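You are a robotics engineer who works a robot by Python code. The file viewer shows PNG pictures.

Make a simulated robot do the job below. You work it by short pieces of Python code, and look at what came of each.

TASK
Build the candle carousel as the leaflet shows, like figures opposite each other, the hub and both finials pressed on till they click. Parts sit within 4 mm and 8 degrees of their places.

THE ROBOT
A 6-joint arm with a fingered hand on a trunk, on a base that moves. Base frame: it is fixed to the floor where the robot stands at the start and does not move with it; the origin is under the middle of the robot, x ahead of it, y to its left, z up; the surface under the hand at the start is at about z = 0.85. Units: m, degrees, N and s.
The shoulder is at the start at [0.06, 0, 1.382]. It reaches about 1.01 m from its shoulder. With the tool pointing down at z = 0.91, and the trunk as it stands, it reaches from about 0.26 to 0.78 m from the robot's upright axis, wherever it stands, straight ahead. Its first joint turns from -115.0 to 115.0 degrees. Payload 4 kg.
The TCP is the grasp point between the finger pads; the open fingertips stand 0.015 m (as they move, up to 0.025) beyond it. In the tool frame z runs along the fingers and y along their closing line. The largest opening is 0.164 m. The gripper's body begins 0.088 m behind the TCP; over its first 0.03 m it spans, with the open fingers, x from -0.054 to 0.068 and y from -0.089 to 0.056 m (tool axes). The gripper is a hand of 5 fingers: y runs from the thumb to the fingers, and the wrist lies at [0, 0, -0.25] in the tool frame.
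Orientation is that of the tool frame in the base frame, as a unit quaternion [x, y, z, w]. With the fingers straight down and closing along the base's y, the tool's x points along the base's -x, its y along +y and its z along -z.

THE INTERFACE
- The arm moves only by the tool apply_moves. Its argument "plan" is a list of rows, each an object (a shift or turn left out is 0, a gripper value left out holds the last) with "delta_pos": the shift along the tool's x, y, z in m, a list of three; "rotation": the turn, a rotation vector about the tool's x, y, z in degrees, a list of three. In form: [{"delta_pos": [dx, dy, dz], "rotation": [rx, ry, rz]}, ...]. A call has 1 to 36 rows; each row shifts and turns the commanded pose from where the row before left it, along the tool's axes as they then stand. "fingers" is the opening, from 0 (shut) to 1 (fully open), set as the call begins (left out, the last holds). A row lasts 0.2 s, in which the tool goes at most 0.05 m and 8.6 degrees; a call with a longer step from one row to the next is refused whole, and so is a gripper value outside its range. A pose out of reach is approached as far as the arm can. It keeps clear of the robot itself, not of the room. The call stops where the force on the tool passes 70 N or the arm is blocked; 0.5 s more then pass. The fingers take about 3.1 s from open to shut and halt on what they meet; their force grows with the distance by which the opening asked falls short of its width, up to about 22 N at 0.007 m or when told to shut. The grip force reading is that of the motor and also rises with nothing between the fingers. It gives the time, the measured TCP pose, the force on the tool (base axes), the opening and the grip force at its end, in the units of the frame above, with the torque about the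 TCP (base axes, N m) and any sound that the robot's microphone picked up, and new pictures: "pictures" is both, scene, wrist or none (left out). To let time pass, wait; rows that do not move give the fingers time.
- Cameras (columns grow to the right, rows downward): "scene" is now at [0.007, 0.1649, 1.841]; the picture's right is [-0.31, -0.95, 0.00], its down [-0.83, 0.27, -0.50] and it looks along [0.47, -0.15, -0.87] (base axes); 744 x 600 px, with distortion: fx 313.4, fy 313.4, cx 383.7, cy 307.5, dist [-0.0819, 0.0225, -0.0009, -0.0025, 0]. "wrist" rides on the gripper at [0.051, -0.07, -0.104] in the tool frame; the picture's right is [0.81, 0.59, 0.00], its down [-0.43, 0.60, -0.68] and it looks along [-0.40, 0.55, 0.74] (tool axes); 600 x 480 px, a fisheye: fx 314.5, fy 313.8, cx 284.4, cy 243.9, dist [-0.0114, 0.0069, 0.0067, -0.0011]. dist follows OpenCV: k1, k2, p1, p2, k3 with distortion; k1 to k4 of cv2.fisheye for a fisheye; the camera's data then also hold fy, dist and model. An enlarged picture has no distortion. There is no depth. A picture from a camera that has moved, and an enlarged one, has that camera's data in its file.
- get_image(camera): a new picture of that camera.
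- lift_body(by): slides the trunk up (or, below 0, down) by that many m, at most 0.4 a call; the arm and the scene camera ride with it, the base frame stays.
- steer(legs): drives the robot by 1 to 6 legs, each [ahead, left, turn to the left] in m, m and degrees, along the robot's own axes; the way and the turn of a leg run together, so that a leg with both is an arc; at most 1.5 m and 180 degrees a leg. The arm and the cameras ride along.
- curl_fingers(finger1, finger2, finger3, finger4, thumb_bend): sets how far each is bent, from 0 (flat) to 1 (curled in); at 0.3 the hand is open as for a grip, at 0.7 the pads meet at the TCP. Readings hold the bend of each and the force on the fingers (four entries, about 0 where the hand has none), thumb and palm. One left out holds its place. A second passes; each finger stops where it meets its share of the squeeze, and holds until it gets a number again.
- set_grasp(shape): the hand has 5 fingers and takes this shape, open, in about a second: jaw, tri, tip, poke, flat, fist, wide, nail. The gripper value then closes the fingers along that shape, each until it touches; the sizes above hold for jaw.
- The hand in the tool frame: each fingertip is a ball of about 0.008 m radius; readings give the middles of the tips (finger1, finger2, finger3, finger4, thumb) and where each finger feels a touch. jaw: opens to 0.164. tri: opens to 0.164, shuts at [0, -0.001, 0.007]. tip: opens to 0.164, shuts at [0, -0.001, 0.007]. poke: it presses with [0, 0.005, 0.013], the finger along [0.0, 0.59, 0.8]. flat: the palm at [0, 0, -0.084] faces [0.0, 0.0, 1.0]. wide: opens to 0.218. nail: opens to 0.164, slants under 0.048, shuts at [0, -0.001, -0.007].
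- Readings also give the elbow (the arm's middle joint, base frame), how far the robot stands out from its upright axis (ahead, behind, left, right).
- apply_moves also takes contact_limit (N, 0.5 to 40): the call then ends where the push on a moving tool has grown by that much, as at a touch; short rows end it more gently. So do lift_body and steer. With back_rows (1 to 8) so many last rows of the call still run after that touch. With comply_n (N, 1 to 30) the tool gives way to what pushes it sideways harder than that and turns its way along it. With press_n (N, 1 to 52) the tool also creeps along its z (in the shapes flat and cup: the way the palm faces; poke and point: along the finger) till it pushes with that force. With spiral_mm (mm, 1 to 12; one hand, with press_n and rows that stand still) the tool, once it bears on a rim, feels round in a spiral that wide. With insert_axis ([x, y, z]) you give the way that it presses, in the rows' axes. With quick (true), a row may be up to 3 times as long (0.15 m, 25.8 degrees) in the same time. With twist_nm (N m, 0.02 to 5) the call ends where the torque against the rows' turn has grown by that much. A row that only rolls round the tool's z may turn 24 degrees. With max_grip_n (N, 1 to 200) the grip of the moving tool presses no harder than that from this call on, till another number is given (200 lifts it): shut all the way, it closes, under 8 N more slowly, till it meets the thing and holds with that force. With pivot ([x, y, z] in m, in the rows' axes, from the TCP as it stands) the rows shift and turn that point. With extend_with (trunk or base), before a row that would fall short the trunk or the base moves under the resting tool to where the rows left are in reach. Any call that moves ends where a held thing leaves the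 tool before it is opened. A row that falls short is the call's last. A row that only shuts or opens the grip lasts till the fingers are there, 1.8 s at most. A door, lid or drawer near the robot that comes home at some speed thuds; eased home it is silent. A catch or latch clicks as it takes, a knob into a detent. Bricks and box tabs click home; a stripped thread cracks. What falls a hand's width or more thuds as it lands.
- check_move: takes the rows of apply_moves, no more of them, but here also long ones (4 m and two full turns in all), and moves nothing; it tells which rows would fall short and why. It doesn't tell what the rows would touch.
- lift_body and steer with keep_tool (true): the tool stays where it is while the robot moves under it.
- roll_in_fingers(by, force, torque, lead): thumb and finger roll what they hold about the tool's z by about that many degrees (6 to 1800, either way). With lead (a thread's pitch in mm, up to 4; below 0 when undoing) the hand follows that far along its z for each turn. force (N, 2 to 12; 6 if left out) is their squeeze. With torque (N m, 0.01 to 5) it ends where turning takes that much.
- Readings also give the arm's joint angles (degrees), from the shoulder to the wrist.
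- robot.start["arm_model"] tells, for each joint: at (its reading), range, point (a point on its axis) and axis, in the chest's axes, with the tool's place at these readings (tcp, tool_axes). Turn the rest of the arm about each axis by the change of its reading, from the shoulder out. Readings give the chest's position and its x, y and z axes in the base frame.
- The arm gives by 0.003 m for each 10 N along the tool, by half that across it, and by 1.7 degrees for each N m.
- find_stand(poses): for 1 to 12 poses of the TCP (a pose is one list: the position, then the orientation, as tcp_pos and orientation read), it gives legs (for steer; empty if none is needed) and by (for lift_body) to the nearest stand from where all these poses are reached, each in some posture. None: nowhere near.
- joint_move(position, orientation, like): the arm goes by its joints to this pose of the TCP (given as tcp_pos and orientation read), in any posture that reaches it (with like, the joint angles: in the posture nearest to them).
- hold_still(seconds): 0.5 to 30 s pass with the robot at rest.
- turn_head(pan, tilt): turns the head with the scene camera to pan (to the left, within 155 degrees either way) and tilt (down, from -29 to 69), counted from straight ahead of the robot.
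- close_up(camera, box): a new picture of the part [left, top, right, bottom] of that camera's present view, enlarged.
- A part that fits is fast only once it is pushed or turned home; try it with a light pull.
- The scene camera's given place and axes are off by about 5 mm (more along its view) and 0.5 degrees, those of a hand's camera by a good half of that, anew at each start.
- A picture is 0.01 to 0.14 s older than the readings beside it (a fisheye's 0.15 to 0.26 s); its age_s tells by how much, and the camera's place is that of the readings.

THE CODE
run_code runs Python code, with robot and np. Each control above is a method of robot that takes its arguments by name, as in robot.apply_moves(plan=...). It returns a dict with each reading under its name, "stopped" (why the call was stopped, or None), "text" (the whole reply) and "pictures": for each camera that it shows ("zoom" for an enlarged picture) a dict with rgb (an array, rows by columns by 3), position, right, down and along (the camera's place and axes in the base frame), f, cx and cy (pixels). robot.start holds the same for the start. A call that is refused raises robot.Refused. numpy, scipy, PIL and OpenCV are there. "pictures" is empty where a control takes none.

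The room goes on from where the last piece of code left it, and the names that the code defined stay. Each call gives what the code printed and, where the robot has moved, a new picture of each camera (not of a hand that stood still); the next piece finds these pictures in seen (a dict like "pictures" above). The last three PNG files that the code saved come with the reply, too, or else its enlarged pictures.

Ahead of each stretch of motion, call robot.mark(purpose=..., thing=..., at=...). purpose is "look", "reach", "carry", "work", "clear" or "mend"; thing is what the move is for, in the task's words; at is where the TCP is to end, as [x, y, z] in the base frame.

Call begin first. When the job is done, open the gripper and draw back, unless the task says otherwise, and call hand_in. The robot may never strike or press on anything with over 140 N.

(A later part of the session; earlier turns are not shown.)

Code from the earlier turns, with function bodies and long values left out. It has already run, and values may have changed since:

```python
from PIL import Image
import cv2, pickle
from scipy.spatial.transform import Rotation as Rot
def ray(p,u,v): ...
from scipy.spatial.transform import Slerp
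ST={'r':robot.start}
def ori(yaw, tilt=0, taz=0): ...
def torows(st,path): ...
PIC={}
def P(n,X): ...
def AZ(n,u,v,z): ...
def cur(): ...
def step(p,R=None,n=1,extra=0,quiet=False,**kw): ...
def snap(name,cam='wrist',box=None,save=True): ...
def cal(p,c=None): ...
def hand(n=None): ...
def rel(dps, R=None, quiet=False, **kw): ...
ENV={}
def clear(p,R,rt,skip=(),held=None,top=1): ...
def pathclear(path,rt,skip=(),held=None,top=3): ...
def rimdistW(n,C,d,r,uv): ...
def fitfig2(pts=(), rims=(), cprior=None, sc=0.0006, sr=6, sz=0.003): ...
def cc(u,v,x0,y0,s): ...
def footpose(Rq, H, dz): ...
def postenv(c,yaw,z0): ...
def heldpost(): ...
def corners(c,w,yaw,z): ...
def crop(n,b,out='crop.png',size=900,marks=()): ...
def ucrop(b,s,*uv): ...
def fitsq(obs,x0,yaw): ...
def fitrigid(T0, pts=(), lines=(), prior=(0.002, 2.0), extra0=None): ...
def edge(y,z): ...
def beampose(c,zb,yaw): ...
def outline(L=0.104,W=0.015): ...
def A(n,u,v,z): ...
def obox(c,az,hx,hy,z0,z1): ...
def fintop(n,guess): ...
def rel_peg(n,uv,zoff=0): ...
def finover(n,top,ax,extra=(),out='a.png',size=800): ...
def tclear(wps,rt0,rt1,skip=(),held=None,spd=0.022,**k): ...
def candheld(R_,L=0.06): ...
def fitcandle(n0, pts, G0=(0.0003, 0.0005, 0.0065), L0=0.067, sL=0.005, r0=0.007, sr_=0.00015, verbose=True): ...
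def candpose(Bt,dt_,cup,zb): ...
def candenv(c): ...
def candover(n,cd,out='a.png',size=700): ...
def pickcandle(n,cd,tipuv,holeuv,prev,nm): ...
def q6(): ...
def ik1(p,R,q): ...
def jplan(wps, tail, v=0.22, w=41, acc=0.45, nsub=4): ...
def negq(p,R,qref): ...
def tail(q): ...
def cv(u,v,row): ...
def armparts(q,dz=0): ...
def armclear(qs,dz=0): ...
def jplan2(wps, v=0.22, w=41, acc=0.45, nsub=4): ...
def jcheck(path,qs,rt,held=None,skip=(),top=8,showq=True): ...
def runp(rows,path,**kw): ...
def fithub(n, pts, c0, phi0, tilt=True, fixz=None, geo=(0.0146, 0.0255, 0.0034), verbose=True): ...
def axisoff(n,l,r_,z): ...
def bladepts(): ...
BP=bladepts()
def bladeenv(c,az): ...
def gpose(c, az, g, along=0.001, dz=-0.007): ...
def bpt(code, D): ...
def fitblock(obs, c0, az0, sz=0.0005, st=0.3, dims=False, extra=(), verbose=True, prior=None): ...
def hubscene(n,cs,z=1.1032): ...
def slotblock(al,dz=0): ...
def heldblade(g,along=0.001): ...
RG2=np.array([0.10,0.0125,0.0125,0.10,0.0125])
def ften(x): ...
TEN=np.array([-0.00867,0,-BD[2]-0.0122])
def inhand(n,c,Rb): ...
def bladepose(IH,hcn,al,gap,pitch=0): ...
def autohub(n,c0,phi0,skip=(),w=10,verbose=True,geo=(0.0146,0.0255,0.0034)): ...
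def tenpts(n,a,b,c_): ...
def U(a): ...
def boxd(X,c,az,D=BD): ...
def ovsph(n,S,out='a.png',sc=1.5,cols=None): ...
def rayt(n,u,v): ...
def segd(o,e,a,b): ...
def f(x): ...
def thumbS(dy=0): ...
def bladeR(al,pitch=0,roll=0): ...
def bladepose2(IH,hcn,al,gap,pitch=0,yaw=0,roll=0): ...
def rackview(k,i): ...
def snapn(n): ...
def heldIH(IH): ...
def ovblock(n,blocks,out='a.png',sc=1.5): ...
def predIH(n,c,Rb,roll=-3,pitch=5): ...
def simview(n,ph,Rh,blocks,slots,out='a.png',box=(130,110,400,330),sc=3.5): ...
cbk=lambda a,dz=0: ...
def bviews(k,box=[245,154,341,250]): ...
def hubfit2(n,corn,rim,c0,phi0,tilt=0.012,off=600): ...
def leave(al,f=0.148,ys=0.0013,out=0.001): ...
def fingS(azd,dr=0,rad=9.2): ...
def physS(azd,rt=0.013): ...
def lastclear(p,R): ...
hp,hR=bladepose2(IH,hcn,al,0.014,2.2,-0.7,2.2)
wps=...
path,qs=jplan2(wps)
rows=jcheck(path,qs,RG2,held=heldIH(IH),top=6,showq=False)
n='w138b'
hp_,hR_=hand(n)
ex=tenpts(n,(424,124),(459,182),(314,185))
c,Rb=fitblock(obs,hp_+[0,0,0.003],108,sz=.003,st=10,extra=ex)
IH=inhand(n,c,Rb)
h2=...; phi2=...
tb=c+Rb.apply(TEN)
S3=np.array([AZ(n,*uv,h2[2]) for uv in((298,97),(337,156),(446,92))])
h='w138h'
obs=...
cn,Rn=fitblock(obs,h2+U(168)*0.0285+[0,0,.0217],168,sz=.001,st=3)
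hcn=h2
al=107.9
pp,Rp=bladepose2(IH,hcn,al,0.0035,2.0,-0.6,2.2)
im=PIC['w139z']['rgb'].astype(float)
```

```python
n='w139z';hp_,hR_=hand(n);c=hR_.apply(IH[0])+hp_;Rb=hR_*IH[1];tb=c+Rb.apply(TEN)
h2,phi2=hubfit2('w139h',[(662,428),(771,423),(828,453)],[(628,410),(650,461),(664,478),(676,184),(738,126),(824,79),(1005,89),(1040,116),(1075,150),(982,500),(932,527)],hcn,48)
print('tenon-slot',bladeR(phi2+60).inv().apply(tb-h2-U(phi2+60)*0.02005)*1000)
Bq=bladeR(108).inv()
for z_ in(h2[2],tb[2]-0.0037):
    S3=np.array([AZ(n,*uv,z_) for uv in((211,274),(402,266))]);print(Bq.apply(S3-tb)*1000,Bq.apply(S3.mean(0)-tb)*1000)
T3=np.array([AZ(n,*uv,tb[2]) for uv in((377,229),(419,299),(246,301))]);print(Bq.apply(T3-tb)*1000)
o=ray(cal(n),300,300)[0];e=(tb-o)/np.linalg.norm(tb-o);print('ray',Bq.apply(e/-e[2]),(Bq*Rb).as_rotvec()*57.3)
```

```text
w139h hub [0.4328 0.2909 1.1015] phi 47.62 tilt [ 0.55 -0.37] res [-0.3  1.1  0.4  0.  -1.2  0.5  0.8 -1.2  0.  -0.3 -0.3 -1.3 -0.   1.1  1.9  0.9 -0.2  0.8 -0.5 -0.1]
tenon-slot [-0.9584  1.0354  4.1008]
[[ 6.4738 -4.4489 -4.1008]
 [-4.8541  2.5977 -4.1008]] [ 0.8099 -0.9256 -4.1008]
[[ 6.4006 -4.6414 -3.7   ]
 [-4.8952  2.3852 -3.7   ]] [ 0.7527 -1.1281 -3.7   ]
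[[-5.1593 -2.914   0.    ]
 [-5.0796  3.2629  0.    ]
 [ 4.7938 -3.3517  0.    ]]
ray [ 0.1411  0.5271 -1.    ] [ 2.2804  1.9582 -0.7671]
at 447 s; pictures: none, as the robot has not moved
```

```python
B=bladeR(108)
dps=[B.apply(x) for x in([0.00075,-0.00115,-.0015],[0.00005,0.0001,-.002],[0.0,0.0002,-.002])]+[B.apply([-0.00003,0.00002,-.002])]*8
r=rel(dps,contact_limit=2.0)
bviews(140,box=[250,150,346,246])
snap('w140z','wrist',box=[296,166,366,236],save=False)
im=PIC['w140z']['rgb'].astype(float);Image.fromarray(np.clip(255*(im/190)**0.7,0,255).astype(np.uint8)).save('b.png')
```

```text
pose [0.421  0.3254 1.1276] z [ 0.0389 -0.0716 -0.9967] yaw 111.37 {'stopped': "stopped in row 7: the force on the tool changed by as much as was asked; the commanded pose now lies on the row's line, as far along as the tool got", 'tcp_pos': [0.4211, 0.3259, 1.1271], 'contact_force': [-0.3, 0.8, 0.8], 'ft_torque': [0.0, 0.01, 0.0], 'opening': 0.0155, 'grasp_force': 12.2, 'finger forces': [0.1, 7.1, 6.9, 0.2, 12.5, 0.1], 'joint angles': [-40.8, 69.3, 0.0, 48.3, -5.0, 63.2, -158.4]}
  extra {'touch': [None, [0.0101, 0.0072, 0.0059], [-0.0092, 0.0062, 0.0044], None, [-0.0004, -0.0076, 0.0048]], 'stopped in row 7': "the force on the tool changed by as much as was asked; the commanded pose now lies on the row's line, as far along as the tool got"}
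  moved mm [ 0.7581  0.6884 -7.5473]
at 448 s; pictures: scene, wrist, a.png, b.png
```

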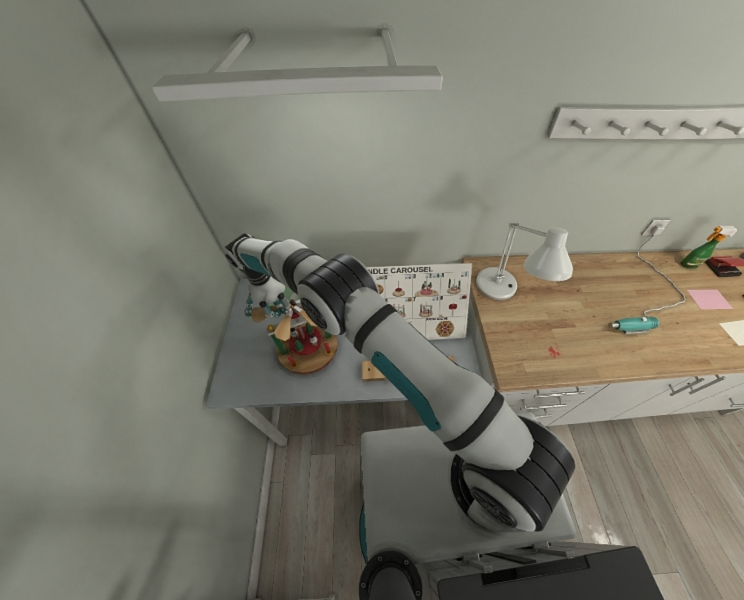

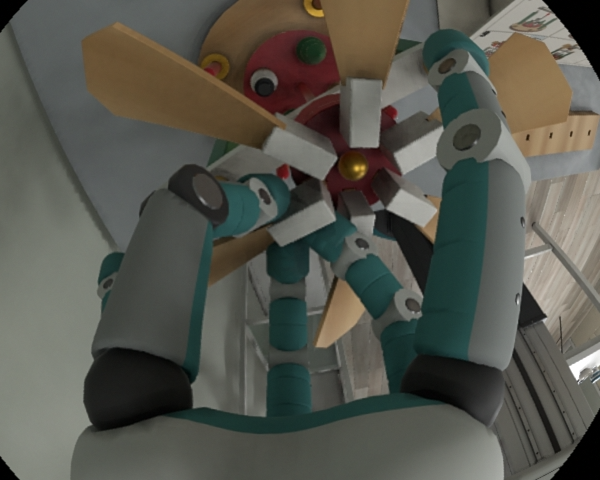

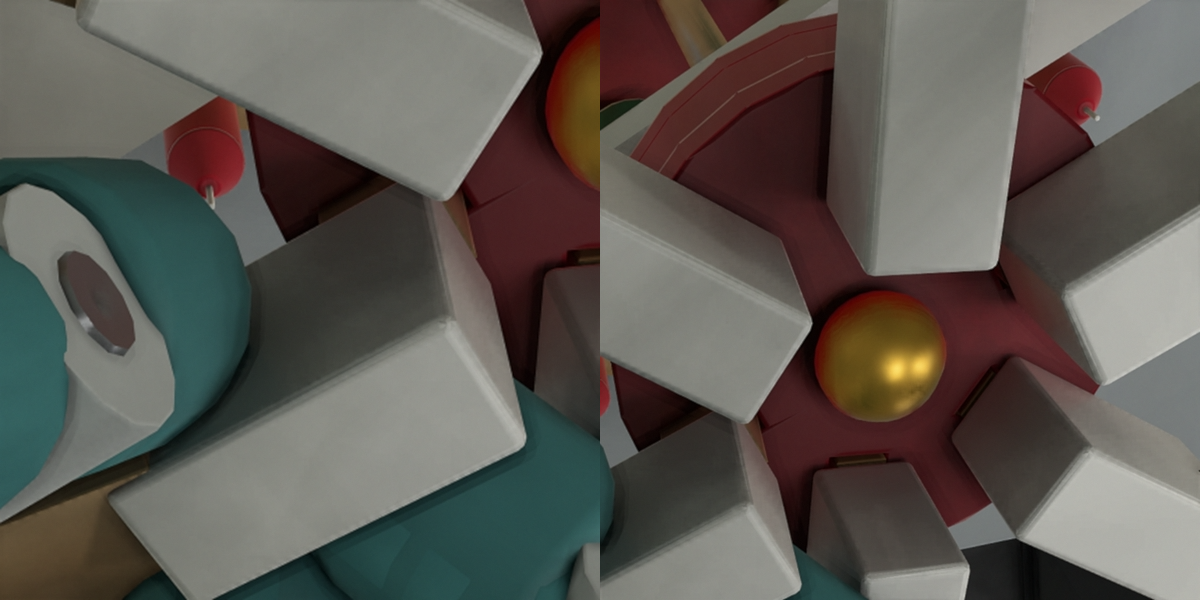

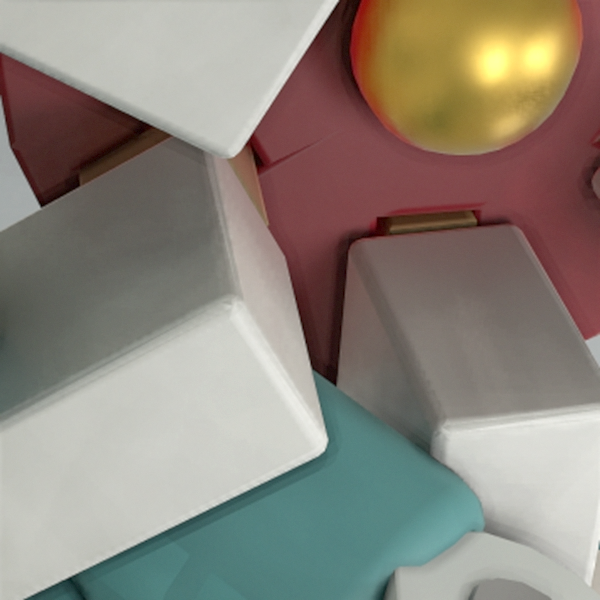

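```python
n='w140b'
obs=[(n,(-1,-1,0),449,318),(n,(-1,1,0),528,441),(n,(1,-1,0),108,496),(n,(-1,1,-1),488,285),(n,((-1,1,0),(1,1,0)),218,598),(n,((1,-1,0),(1,1,0)),185,595),(n,((-1,-1,-1),(1,-1,-1)),250,263)]
hp_,hR_=hand(n);c=hR_.apply(IH[0])+hp_;Rb=hR_*IH[1];tb=c+Rb.apply(TEN)
h2,phi2=hubfit2('w140h',[(765,428),(830,458),(890,452)],[(614,372),(620,415),(636,450),(674,181),(735,122),(828,72),(1028,83),(1062,115),(1094,143),(990,503),(948,527),(1100,388)],hcn,48)
print('tenon-slot',bladeR(phi2+60).inv().apply(tb-h2-U(phi2+60)*0.02005)*1000)
h='w140h'
obs=[(h,(-1,-1,-1),213,470),(h,(-1,1,-1),310,461),(h,(-1,-1,0),266,574),(h,(-1,1,0),370,566),(h,((-1,1,0),(1,1,0)),367,597)]
cn,Rn=fitblock(obs,h2+U(168)*0.0285+[0,0,.0222],168,sz=.001,st=5)
print(bladeR(168).inv().apply(cn-h2)*1000)
S3=np.array([AZ('w140z',*uv,h2[2]) for uv in((267,168),)]);print(Bq.apply(S3-tb)*1000)
snap('s140','scene',box=[255,280,335,345],save=False);Image.fromarray(PIC['s140']['rgb']).save('a.png')
```

```text
w140h hub [0.4332 0.2901 1.1033] phi 48.73 tilt [ 0.13 -0.68] res [-1.1  0.7  0.1 -0.3 -0.4  0.5  1.2 -2.4  0.1 -1.2 -0.5  0.9 -3.1 -0.3  0.2 -1.3  1.9  0.4  0.2 -1.   0.5]
tenon-slot [ 0.3513 -0.0588 -5.2831]
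block [0.4045 0.2951 1.1259] az,roll,pitch [166.97  -2.95   0.87] [] res [ 0.2 -0.9  0.  -0.3  0.7  0.  -0.6  0.7  0.3  0.5 -1.9  0.1 -1.2  0.4 -0.6  0.2] sd [0.58 0.23 0.8  0.74 0.38 0.44]
[29.1502  1.1467 22.5711]
[[-5.633   3.1953  5.2831]]
at 448 s; pictures: a.png
```

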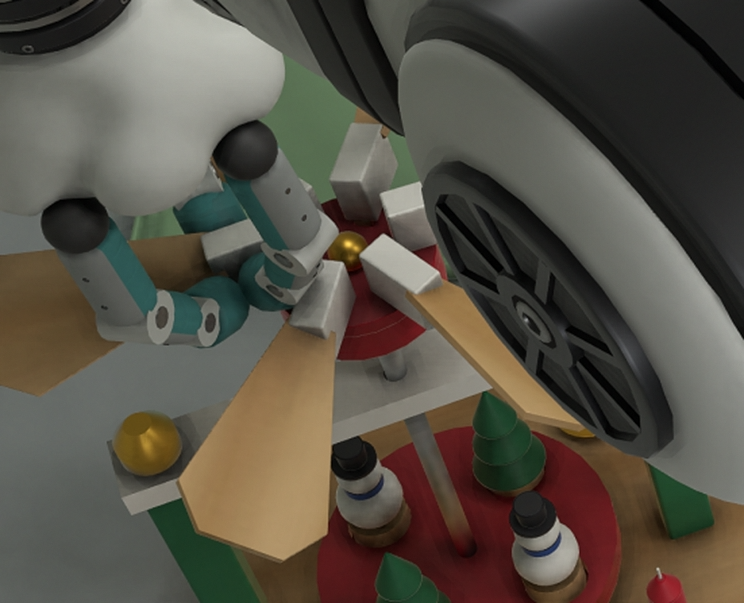

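```python
p0,R0=cur();piv=c+Rb.apply(TEN+[0,0,.0065])
dR=bladeR(108,1.7,1.7)*bladeR(108).inv()
path=[]
for t,dz_ in((.5,.0005),(1,.0013),(1,.0024),(1,.0034),(1,.0034)):
    d=Rot.from_rotvec(dR.as_rotvec()*t);path.append((piv+d.apply(p0-piv)-[0,0,dz_],d*R0))
rows=torows((p0,R0),path);print(robot.check_move(plan=rows)['text'][:80])
robot.mark(purpose='work',thing='blade',at=[float(x) for x in path[-1][0]])
r=runp(rows,path)
bviews(141,box=[250,150,346,246])
snap('w141z','wrist',box=[296,166,366,236],save=False)
im=PIC['w141z']['rgb'].astype(float);Image.fromarray(np.clip(255*(im/190)**0.7,0,255).astype(np.uint8)).save('b.png')
```

```text
every row is in reach
fingertips at the last pose, as now bent (base frame): [[0
pose [0.4209 0.326  1.1242] z [ 0.0187 -0.1085 -0.9939] yaw 111.43 {'stopped': None, 'tcp_pos': [0.4203, 0.3257, 1.1251], 'contact_force': [-0.9, 0.4, 1.2], 'ft_torque': [-0.05, 0.04, -0.05], 'opening': 0.0154, 'grasp_force': 12.0, 'finger forces': [0.0, 7.7, 7.1, 0.3, 12.5, 0.0], 'joint angles': [-41.1, 72.4, 0.0, 42.9, -5.6, 67.8, -158.1]}
  extra {'touch': [None, [0.0101, 0.0072, 0.0047], [-0.0085, 0.0065, 0.0041], None, [0.0009, -0.0081, 0.005]]}
err [-0.5604 -0.2969  0.4326] [ 0.0212  0.0686 -0.0038]
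at 450 s; pictures: scene, wrist, a.png, b.png
```

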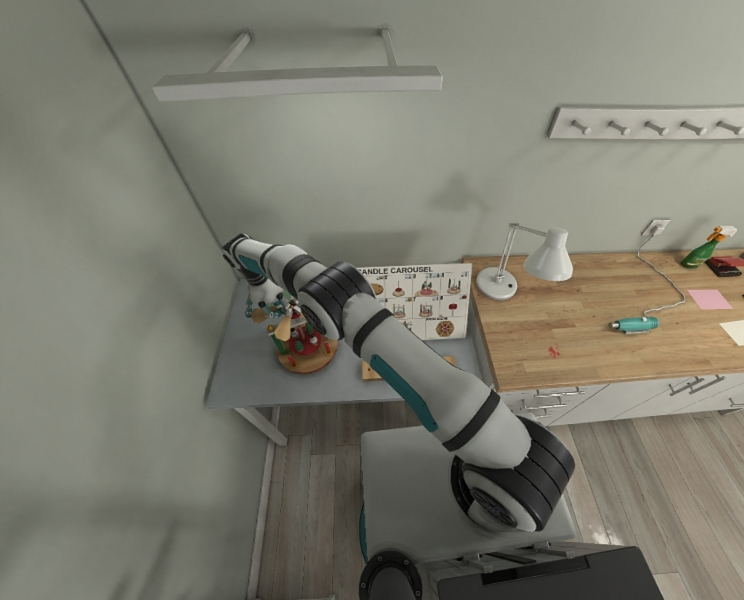

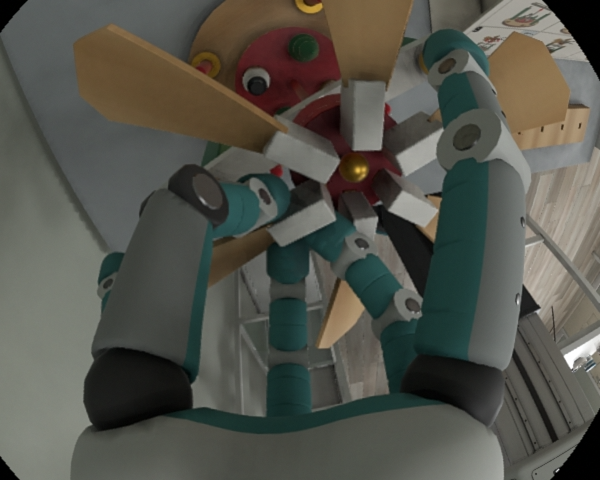

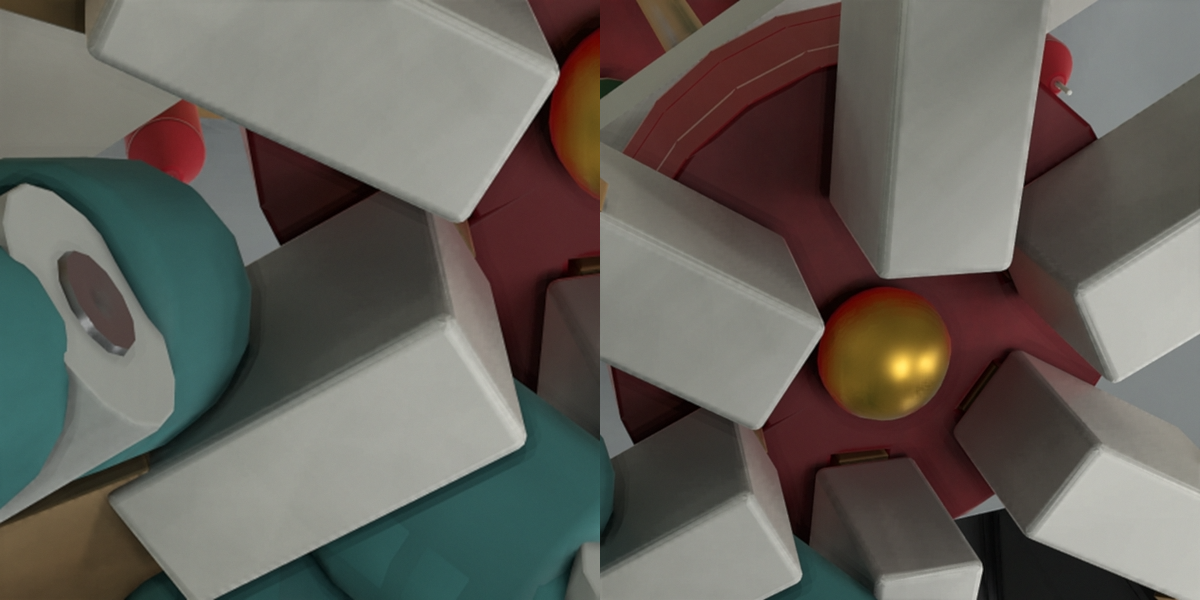

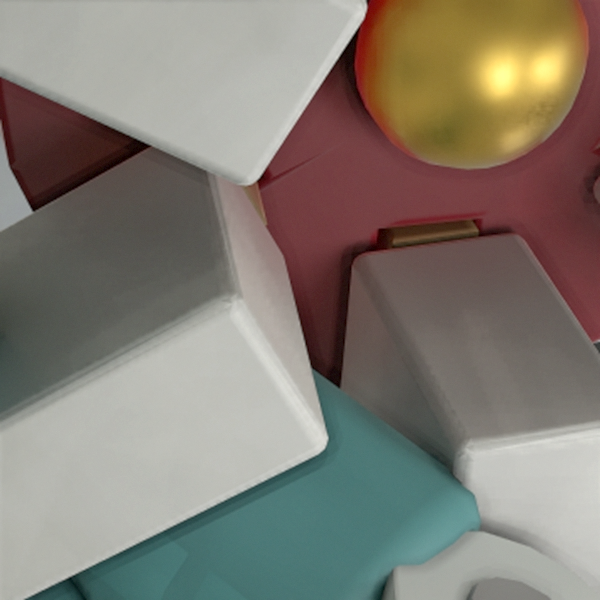

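```python
n='w141b'
hp_,hR_=hand(n);c=hR_.apply(IH[0])+hp_;Rb=hR_*IH[1];tb=c+Rb.apply(TEN)
h2,phi2=hubfit2('w141h',[(766,426),(830,457),(891,449)],[(612,372),(619,415),(635,443),(676,177),(738,118),(830,68),(1044,84),(1072,112),(1097,140),(996,495),(955,517),(1100,380)],hcn,48)
print('tenon-slot',bladeR(phi2+60).inv().apply(tb-h2-U(phi2+60)*0.02005)*1000,(bladeR(108).inv()*Rb).as_rotvec()*57.3)
print(ST['r']['fingertips'])
```

```text
w141h hub [0.4326 0.2901 1.1023] phi 48.52 tilt [-0.1  -0.24] res [-0.   1.  -1.9 -0.  -0.4  0.4  1.5 -0.9 -0.4 -0.1 -2.1  0.5 -3.   0.   0.5 -2.5  2.4  0.1 -0.1 -0.3  0.1]
tenon-slot [-0.1245  0.2418 -7.2291] [ 4.0648  3.6528 -0.837 ]
[[0.0894, -0.0298, 0.0058], [0.0079, 0.0101, 0.0063], [-0.0079, 0.011, 0.0055], [-0.0914, -0.0302, 0.0042], [0.0002, -0.0128, 0.0048]]
at 450 s; pictures: none, as the robot has not moved
```

```python
z=np.array([0,0,1.]);p0,R0=cur()
robot.mark(purpose='clear',thing='blade',at=[float(x) for x in p0+U(115)*0.007+z*0.024])
r=rel([U(95)*0.003,U(115)*0.0018+z*0.0003,U(135)*0.0015+z*0.002,U(135)*0.001+z*0.006,z*0.009,z*0.007],fingers=0.135);print(r['fingertips'])
bviews(142,box=[250,130,360,240])
snap('s142','scene',box=[255,280,335,345],save=False);Image.fromarray(PIC['s142']['rgb']).save('b.png')
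```

```text
pose [0.4188 0.333  1.148 ] z [ 0.0188 -0.106  -0.9942] yaw 111.42 {'stopped': None, 'tcp_pos': [0.4196, 0.3341, 1.1477], 'contact_force': [-0.4, 1.1, 0.3], 'ft_torque': [0.02, 0.01, 0.01], 'opening': 0.023, 'grasp_force': 0.1, 'finger forces': [0.0, 0.0, 0.0, 0.1, 0.0, 0.1], 'joint angles': [-41.7, 70.9, 0.0, 42.3, -5.5, 69.9, -157.9]}
  moved mm [-2.1217  6.9722 23.7936]
[[0.1014, -0.0336, -0.0021], [0.0108, 0.0142, 0.0062], [-0.0111, 0.0144, 0.006], [-0.107, -0.0347, -0.0051], [0.0008, -0.0172, 0.006]]
at 452 s; pictures: scene, wrist, a.png, b.png
```

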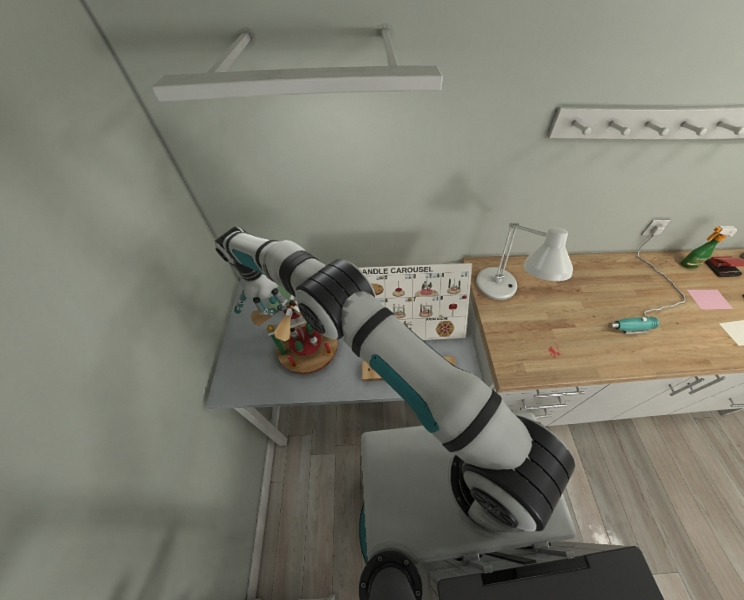

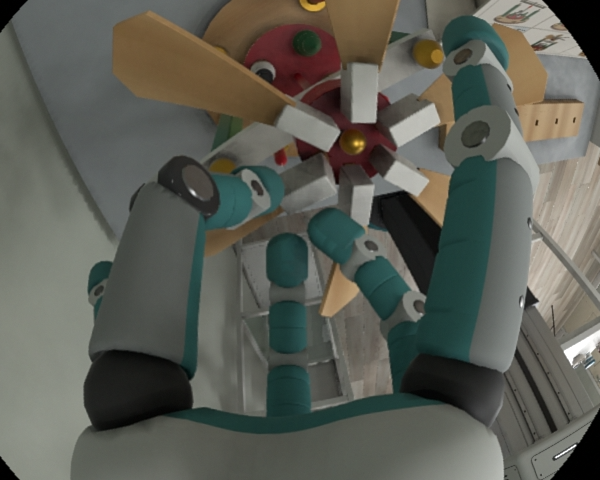

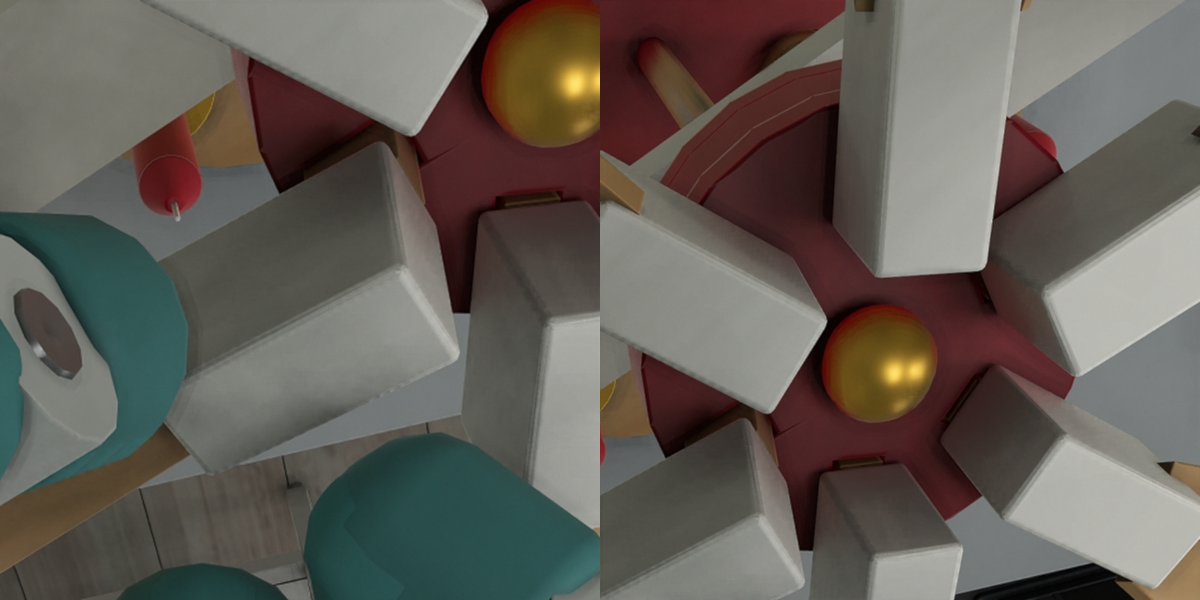

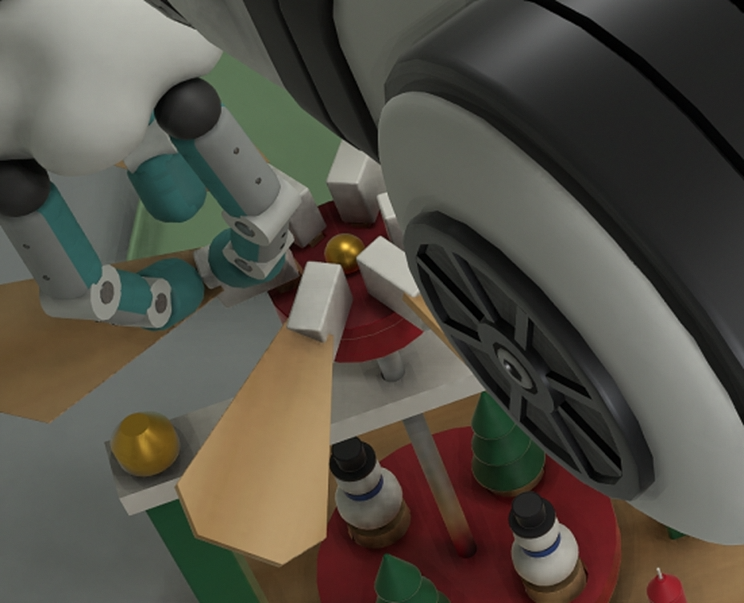

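```python
n='w142b';h='w142h'
h2,phi2=hubfit2(h,[(773,434),(834,463),(885,458)],[(641,368),(648,418),(665,456),(697,204),(758,145),(836,106),(1010,119),(1040,145),(1064,171),(981,496),(946,519),(1076,378),(805,551)],hcn,48)
obs=[(n,(-1,-1,0),402,267),(n,(-1,1,0),461,358),(n,(-1,-1,-1),385,139),(n,(1,1,0),210,476),(n,((-1,-1,0),(1,-1,0)),187,381),(n,((-1,-1,-1),(1,-1,-1)),163,263),(n,((1,-1,0),(1,1,0)),166,422),(n,((-1,1,0),(-1,1,-1)),436,235)]
c6,R6=fitblock(obs,h2+U(108)*0.03+[0,0,.026],108,sz=.003,st=8)
print('tenon-slot',bladeR(phi2+60).inv().apply(c6+R6.apply(TEN)-h2-U(phi2+60)*0.02005)*1000)
ovblock(n,[(c6,R6)])
```

```text
w142h hub [0.4326 0.2905 1.1033] phi 48.88 tilt [-0.21 -0.41] res [-0.1 -0.3 -2.   0.8  0.4 -0.4  0.6 -0.7  0.4 -1.6 -1.4  0.8 -0.4 -5.  -1.2  1.9 -2.   3.  -1.7 -0.3 -0.6  0.5]
block [0.4206 0.3214 1.1292] az,roll,pitch [108.2   -1.38   8.39] [] res [ 0.  -0.3  0.  -0.5  0.5  0.3 -0.7  2.   0.1 -1.6 -1.4  1.1 -2.6 -1.3  0.2 -1.  -0.  -0.2  1. ] sd [0.32 0.08 0.5  0.34 0.43 0.37]
tenon-slot [-0.4106  0.7684 -6.402 ]
at 452 s; pictures: a.png
```

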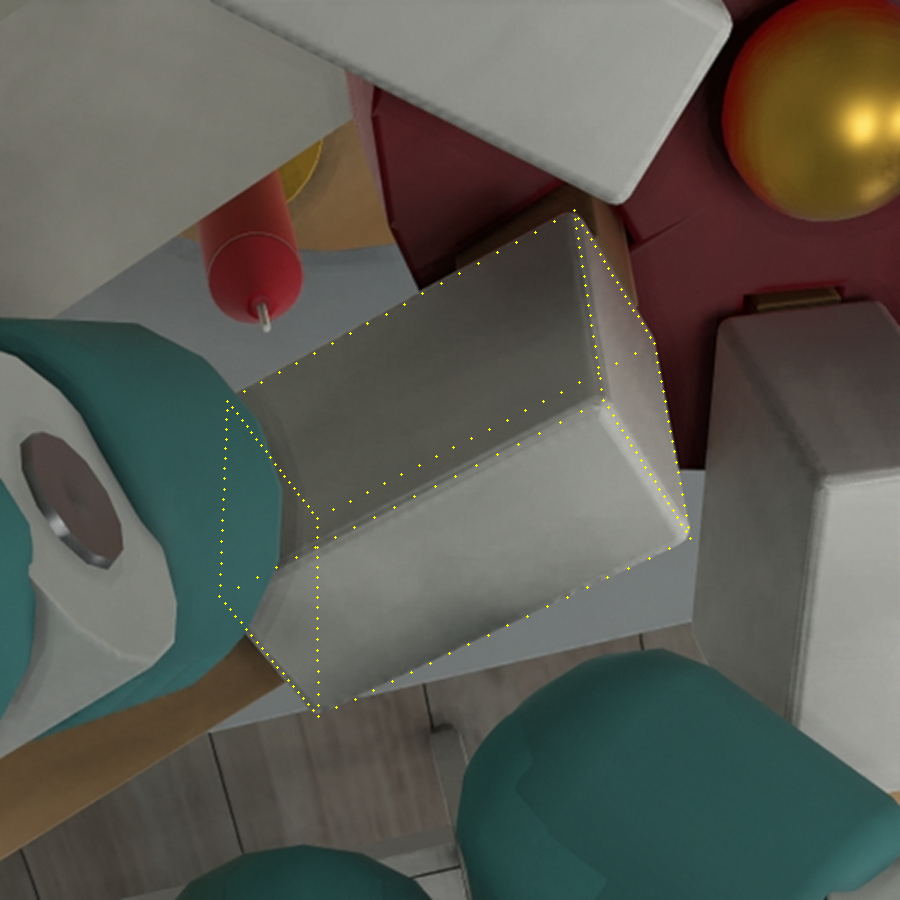

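```python
hcn=h2;p0,R0=cur()
for a in(168,228,288,348,48):ENV['b%d'%a]=bladeenv(cbk(a+0.6,0.0003),a+0.6)
X6=R6.apply(BP[:,:3])+c6
ENV['b108']=lambda Y:(np.linalg.norm(Y[:,None]-X6[None],axis=2)-BP[:,3]).min(1)
dR=bladeR(108,-2,3.5)*bladeR(108).inv();Rp=dR*R0;TH=np.array([0.0008,-0.0198,0.0059])
def thumbat(r_,z_,a=108.6,lat=0.0003):return hcn*[1,1,0]+U(a)*r_+U(a+90)*lat+[0,0,z_+0.0100]-Rp.apply(TH)
RM=np.array([0.108,0.018,0.018,0.112,0.018])
for r_,z_ in((0.0245,1.135),(0.0235,1.1306),(0.0195,1.125)):
    p=thumbat(r_,z_);print(p,clear(p,Rp,RM,top=7),np.round(ik1(p,Rp,q6()),1))
    for t_ in ST['r']['fingertips']:
        X=Rp.apply(t_)+p-hcn;print('   tip r,az,bottom above tops',round(np.hypot(*X[:2])*1000,1),round(np.degrees(np.arctan2(X[1],X[0]))%360),round((X[2]-0.0217-0.010)*1000,1),end=';')
    print()
print('thumb bottom now',(R0.apply(TH)+p0)[2]-0.010)
```

```text
[0.4062 0.3077 1.1524] [(4.7, 'b108', 4), (13.3, 'b168', 2), (19.8, 'b48', 4), (25.0, 'b228', 1), (26.0, 'hub', 4), (31.0, 'b288', 0), (31.6, 'b348', 4)] [ -39.6   66.4   50.2   -2.3   68.8 -161.3]
   tip r,az,bottom above tops 77.0 303 23.5;   tip r,az,bottom above tops 36.0 178 13.0;   tip r,az,bottom above tops 49.2 154 11.8;   tip r,az,bottom above tops 133.8 105 12.5;   tip r,az,bottom above tops 24.5 115 10.1;
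[0.4065 0.3067 1.148 ] [(0.2, 'b108', 4), (9.1, 'b168', 2), (15.7, 'b48', 4), (21.4, 'b228', 1), (21.8, 'hub', 4), (27.4, 'b288', 0), (28.5, 'b348', 4)] [ -39.5   66.8   50.3   -2.3   68.4 -161.3]
   tip r,az,bottom above tops 78.0 303 19.1;   tip r,az,bottom above tops 35.6 179 8.6;   tip r,az,bottom above tops 48.5 155 7.4;   tip r,az,bottom above tops 132.8 105 8.1;   tip r,az,bottom above tops 23.5 116 5.7;
[0.4078 0.3029 1.1424] [(-5.0, 'b108', 4), (3.5, 'b168', 2), (9.3, 'b48', 4), (15.0, 'hub', 4), (15.1, 'b228', 1), (21.9, 'b348', 4), (22.8, 'b288', 0)] [ -39.2   67.    50.7   -2.4   67.7 -161.6]
   tip r,az,bottom above tops 81.9 303 13.5;   tip r,az,bottom above tops 34.5 186 3.0;   tip r,az,bottom above tops 45.9 158 1.8;   tip r,az,bottom above tops 128.8 104 2.5;   tip r,az,bottom above tops 19.6 117 0.1;
thumb bottom now 1.131757573056025
at 452 s; pictures: none, as the robot has not moved
```

```python
ps=thumbat(0.0245,1.135);sl=Slerp([0,1],Rot.concatenate([R0,Rp]))
path=[(p0+(ps-p0)*[.08,.08,0]+[0,0,.0035],sl(.15)),(p0+(ps-p0)*[.4,.4,0]+[0,0,.0055],sl(.5)),(p0+(ps-p0)*[.85,.85,0]+[0,0,.0055],sl(.9)),(ps,Rp)]
pathclear([cur()]+path,RM,top=4)
robot.mark(purpose='reach',thing='blade',at=[float(x) for x in ps])
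r=runp(torows((p0,R0),path),path)
bviews(143,box=[215,130,335,250])
snap('s143','scene',box=[255,280,335,345],save=False);Image.fromarray(PIC['s143']['rgb']).save('b.png')
```

```text
clearance [(4.7, 'b108', 4, 4), (13.3, 'b168', 2, 4), (19.8, 'b48', 4, 4), (25.0, 'b228', 1, 4)]
pose [0.4057 0.3076 1.1529] z [-0.048  -0.0955 -0.9943] yaw 111.66 {'stopped': None, 'tcp_pos': [0.4052, 0.3079, 1.1524], 'contact_force': [0.1, -0.5, -0.1], 'ft_torque': [0.0, -0.01, -0.01], 'opening': 0.0212, 'grasp_force': 0.1, 'finger forces': [0.1, 0.0, 0.0, 0.1, 0.1, 0.0], 'joint angles': [-39.8, 66.1, 0.0, 50.6, -2.6, 68.7, -160.9]}
err [-0.4586 -0.0714  0.4535] [-0.2136 -0.0898 -0.0196]
at 453 s; pictures: scene, wrist, a.png, b.png
```

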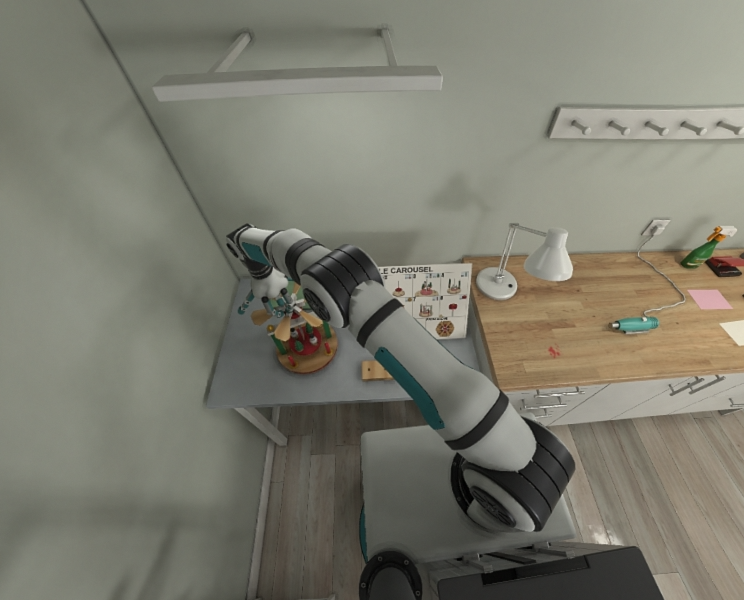

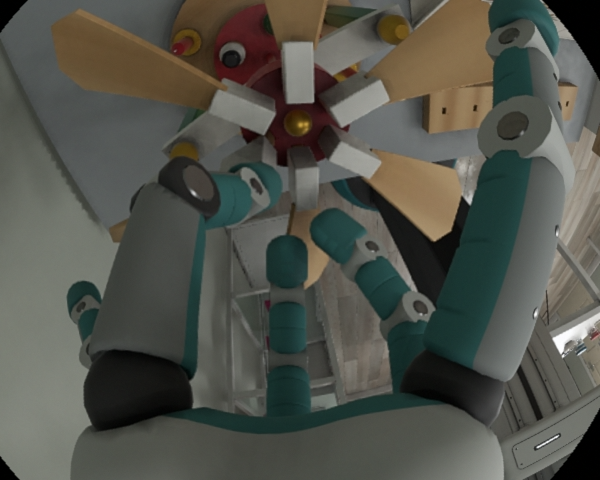

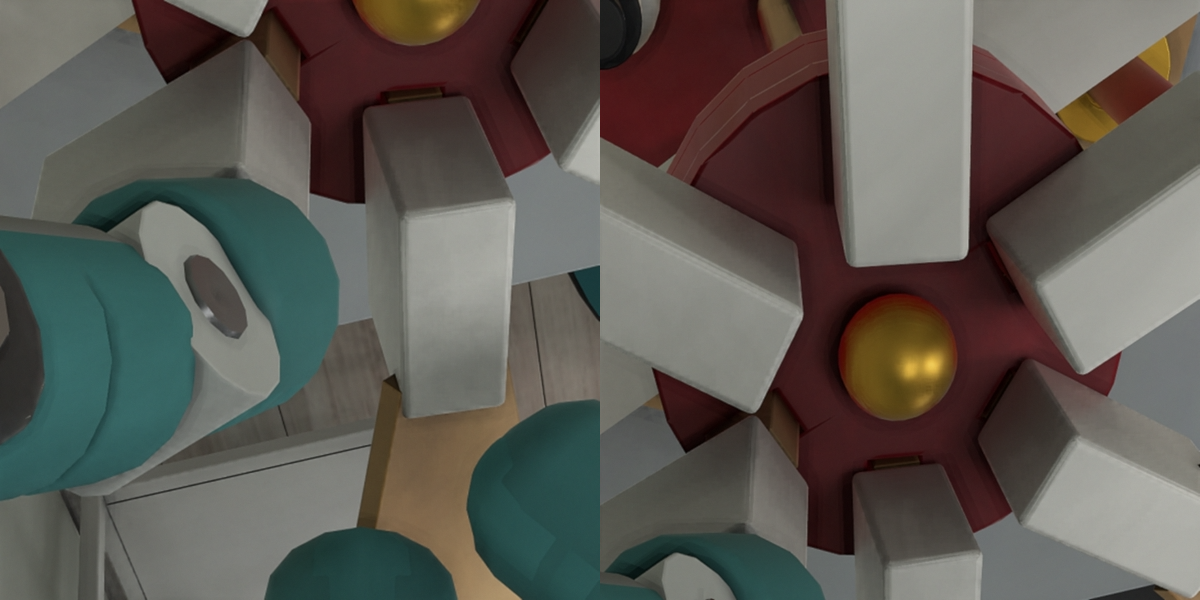

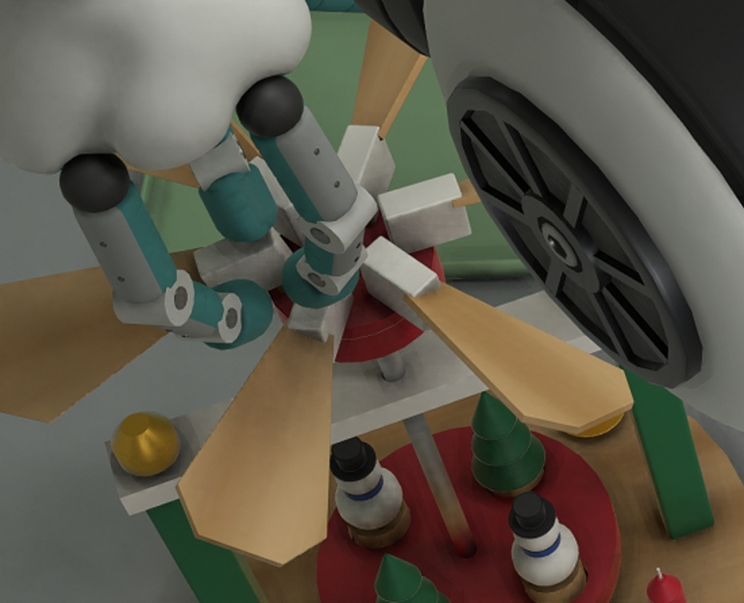

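```python
o=U(108.6)
dps=[o*a/1000+z*b/1000 for a,b in((-.4,-2),(-.5,-2),(-.8,-1.3),(-1.1,-1.1),(-1,-1.1),(-.6,-1.5),(-.4,-1.5),(-.2,-1.5),(0,-1.5),(0,-1.5))]
robot.mark(purpose='work',thing='blade',at=[float(x) for x in thumbat(0.0195,1.125)])
r=rel(dps,contact_limit=4)
bviews(144,box=[215,130,335,250])
snap('s144','scene',box=[255,280,335,345],save=False);Image.fromarray(PIC['s144']['rgb']).save('b.png')
```

```text
pose [0.4059 0.3013 1.1418] z [-0.0453 -0.0931 -0.9946] yaw 111.68 {'stopped': "stopped in row 10: the force on the tool changed by as much as was asked; the commanded pose now lies on the row's line, as far along as the tool got", 'tcp_pos': [0.4058, 0.3015, 1.1417], 'contact_force': [-0.4, 0.3, 3.5], 'ft_torque': [0.04, -0.06, 0.0], 'opening': 0.0213, 'grasp_force': 0.1, 'finger forces': [0.0, 0.0, 0.0, 0.1, 3.6, 0.0], 'joint angles': [-39.4, 66.5, 0.0, 51.6, -2.7, 67.2, -161.2]}
  extra {'touch': [None, None, None, None, [-0.0049, -0.0204, 0.0164]], 'stopped in row 10': "the force on the tool changed by as much as was asked; the commanded pose now lies on the row's line, as far along as the tool got"}
  moved mm [  0.1781  -6.3136 -11.0615]
at 456 s; pictures: scene, wrist, a.png, b.png
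```

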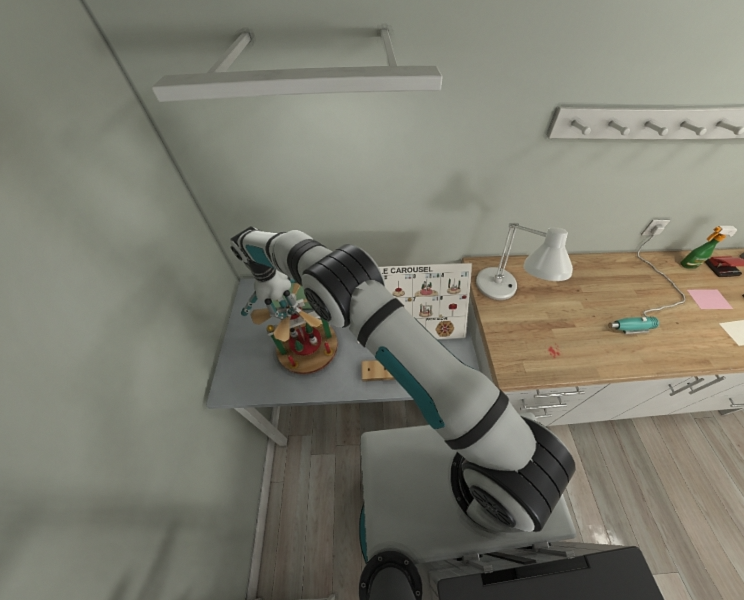

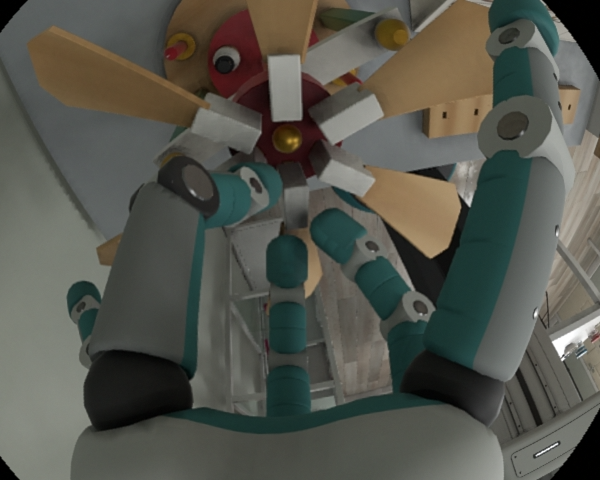

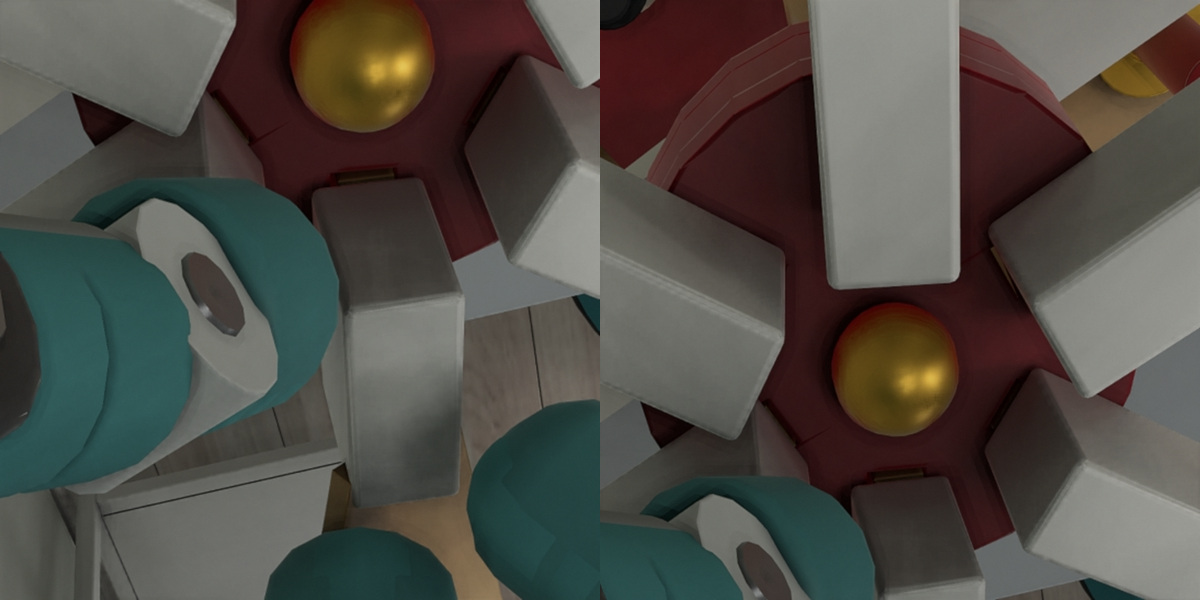

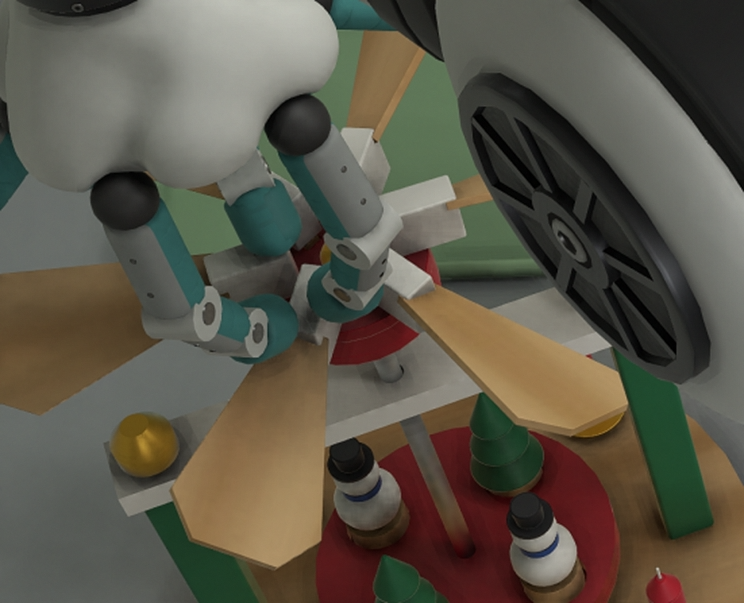

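```python
robot.mark(purpose='clear',thing='blade',at=[float(x) for x in cur()[0]+z*0.018])
r=rel([z*0.002,z*0.006,z*0.007,z*0.003])
snap('w145','wrist',save=False);uu=P('w145',hcn+[0,0,.012]);snap('w145h','wrist',box=[uu[0]-100,uu[1]-90,uu[0]+100,uu[1]+90],save=False)
snap('w145c','wrist',box=[uu[0]-55,uu[1]-55,uu[0]+55,uu[1]+55],save=False)
Image.fromarray(cv2.resize(PIC['w145h']['rgb'],None,fx=2,fy=2,interpolation=cv2.INTER_CUBIC)).save('a.png')
Image.fromarray(cv2.resize(PIC['w145c']['rgb'],None,fx=1.5,fy=1.5,interpolation=cv2.INTER_CUBIC)).save('c.png')
snap('s145','scene',box=[270,290,320,332],save=False);Image.fromarray(PIC['s145']['rgb']).save('b.png')
```

```text
pose [0.4068 0.3011 1.1593] z [-0.0463 -0.0938 -0.9945] yaw 111.65 {'stopped': None, 'tcp_pos': [0.4073, 0.3014, 1.1593], 'contact_force': [-0.2, -0.5, 0.7], 'ft_torque': [0.0, 0.03, 0.0], 'opening': 0.0219, 'grasp_force': 0.1, 'finger forces': [0.0, 0.0, 0.0, 0.1, 0.1, 0.0], 'joint angles': [-39.4, 65.1, 0.0, 51.8, -2.6, 68.6, -161.3]}
  moved mm [ 0.9179 -0.215  17.4667]
at 457 s; pictures: scene, wrist, a.png, c.png, b.png
```

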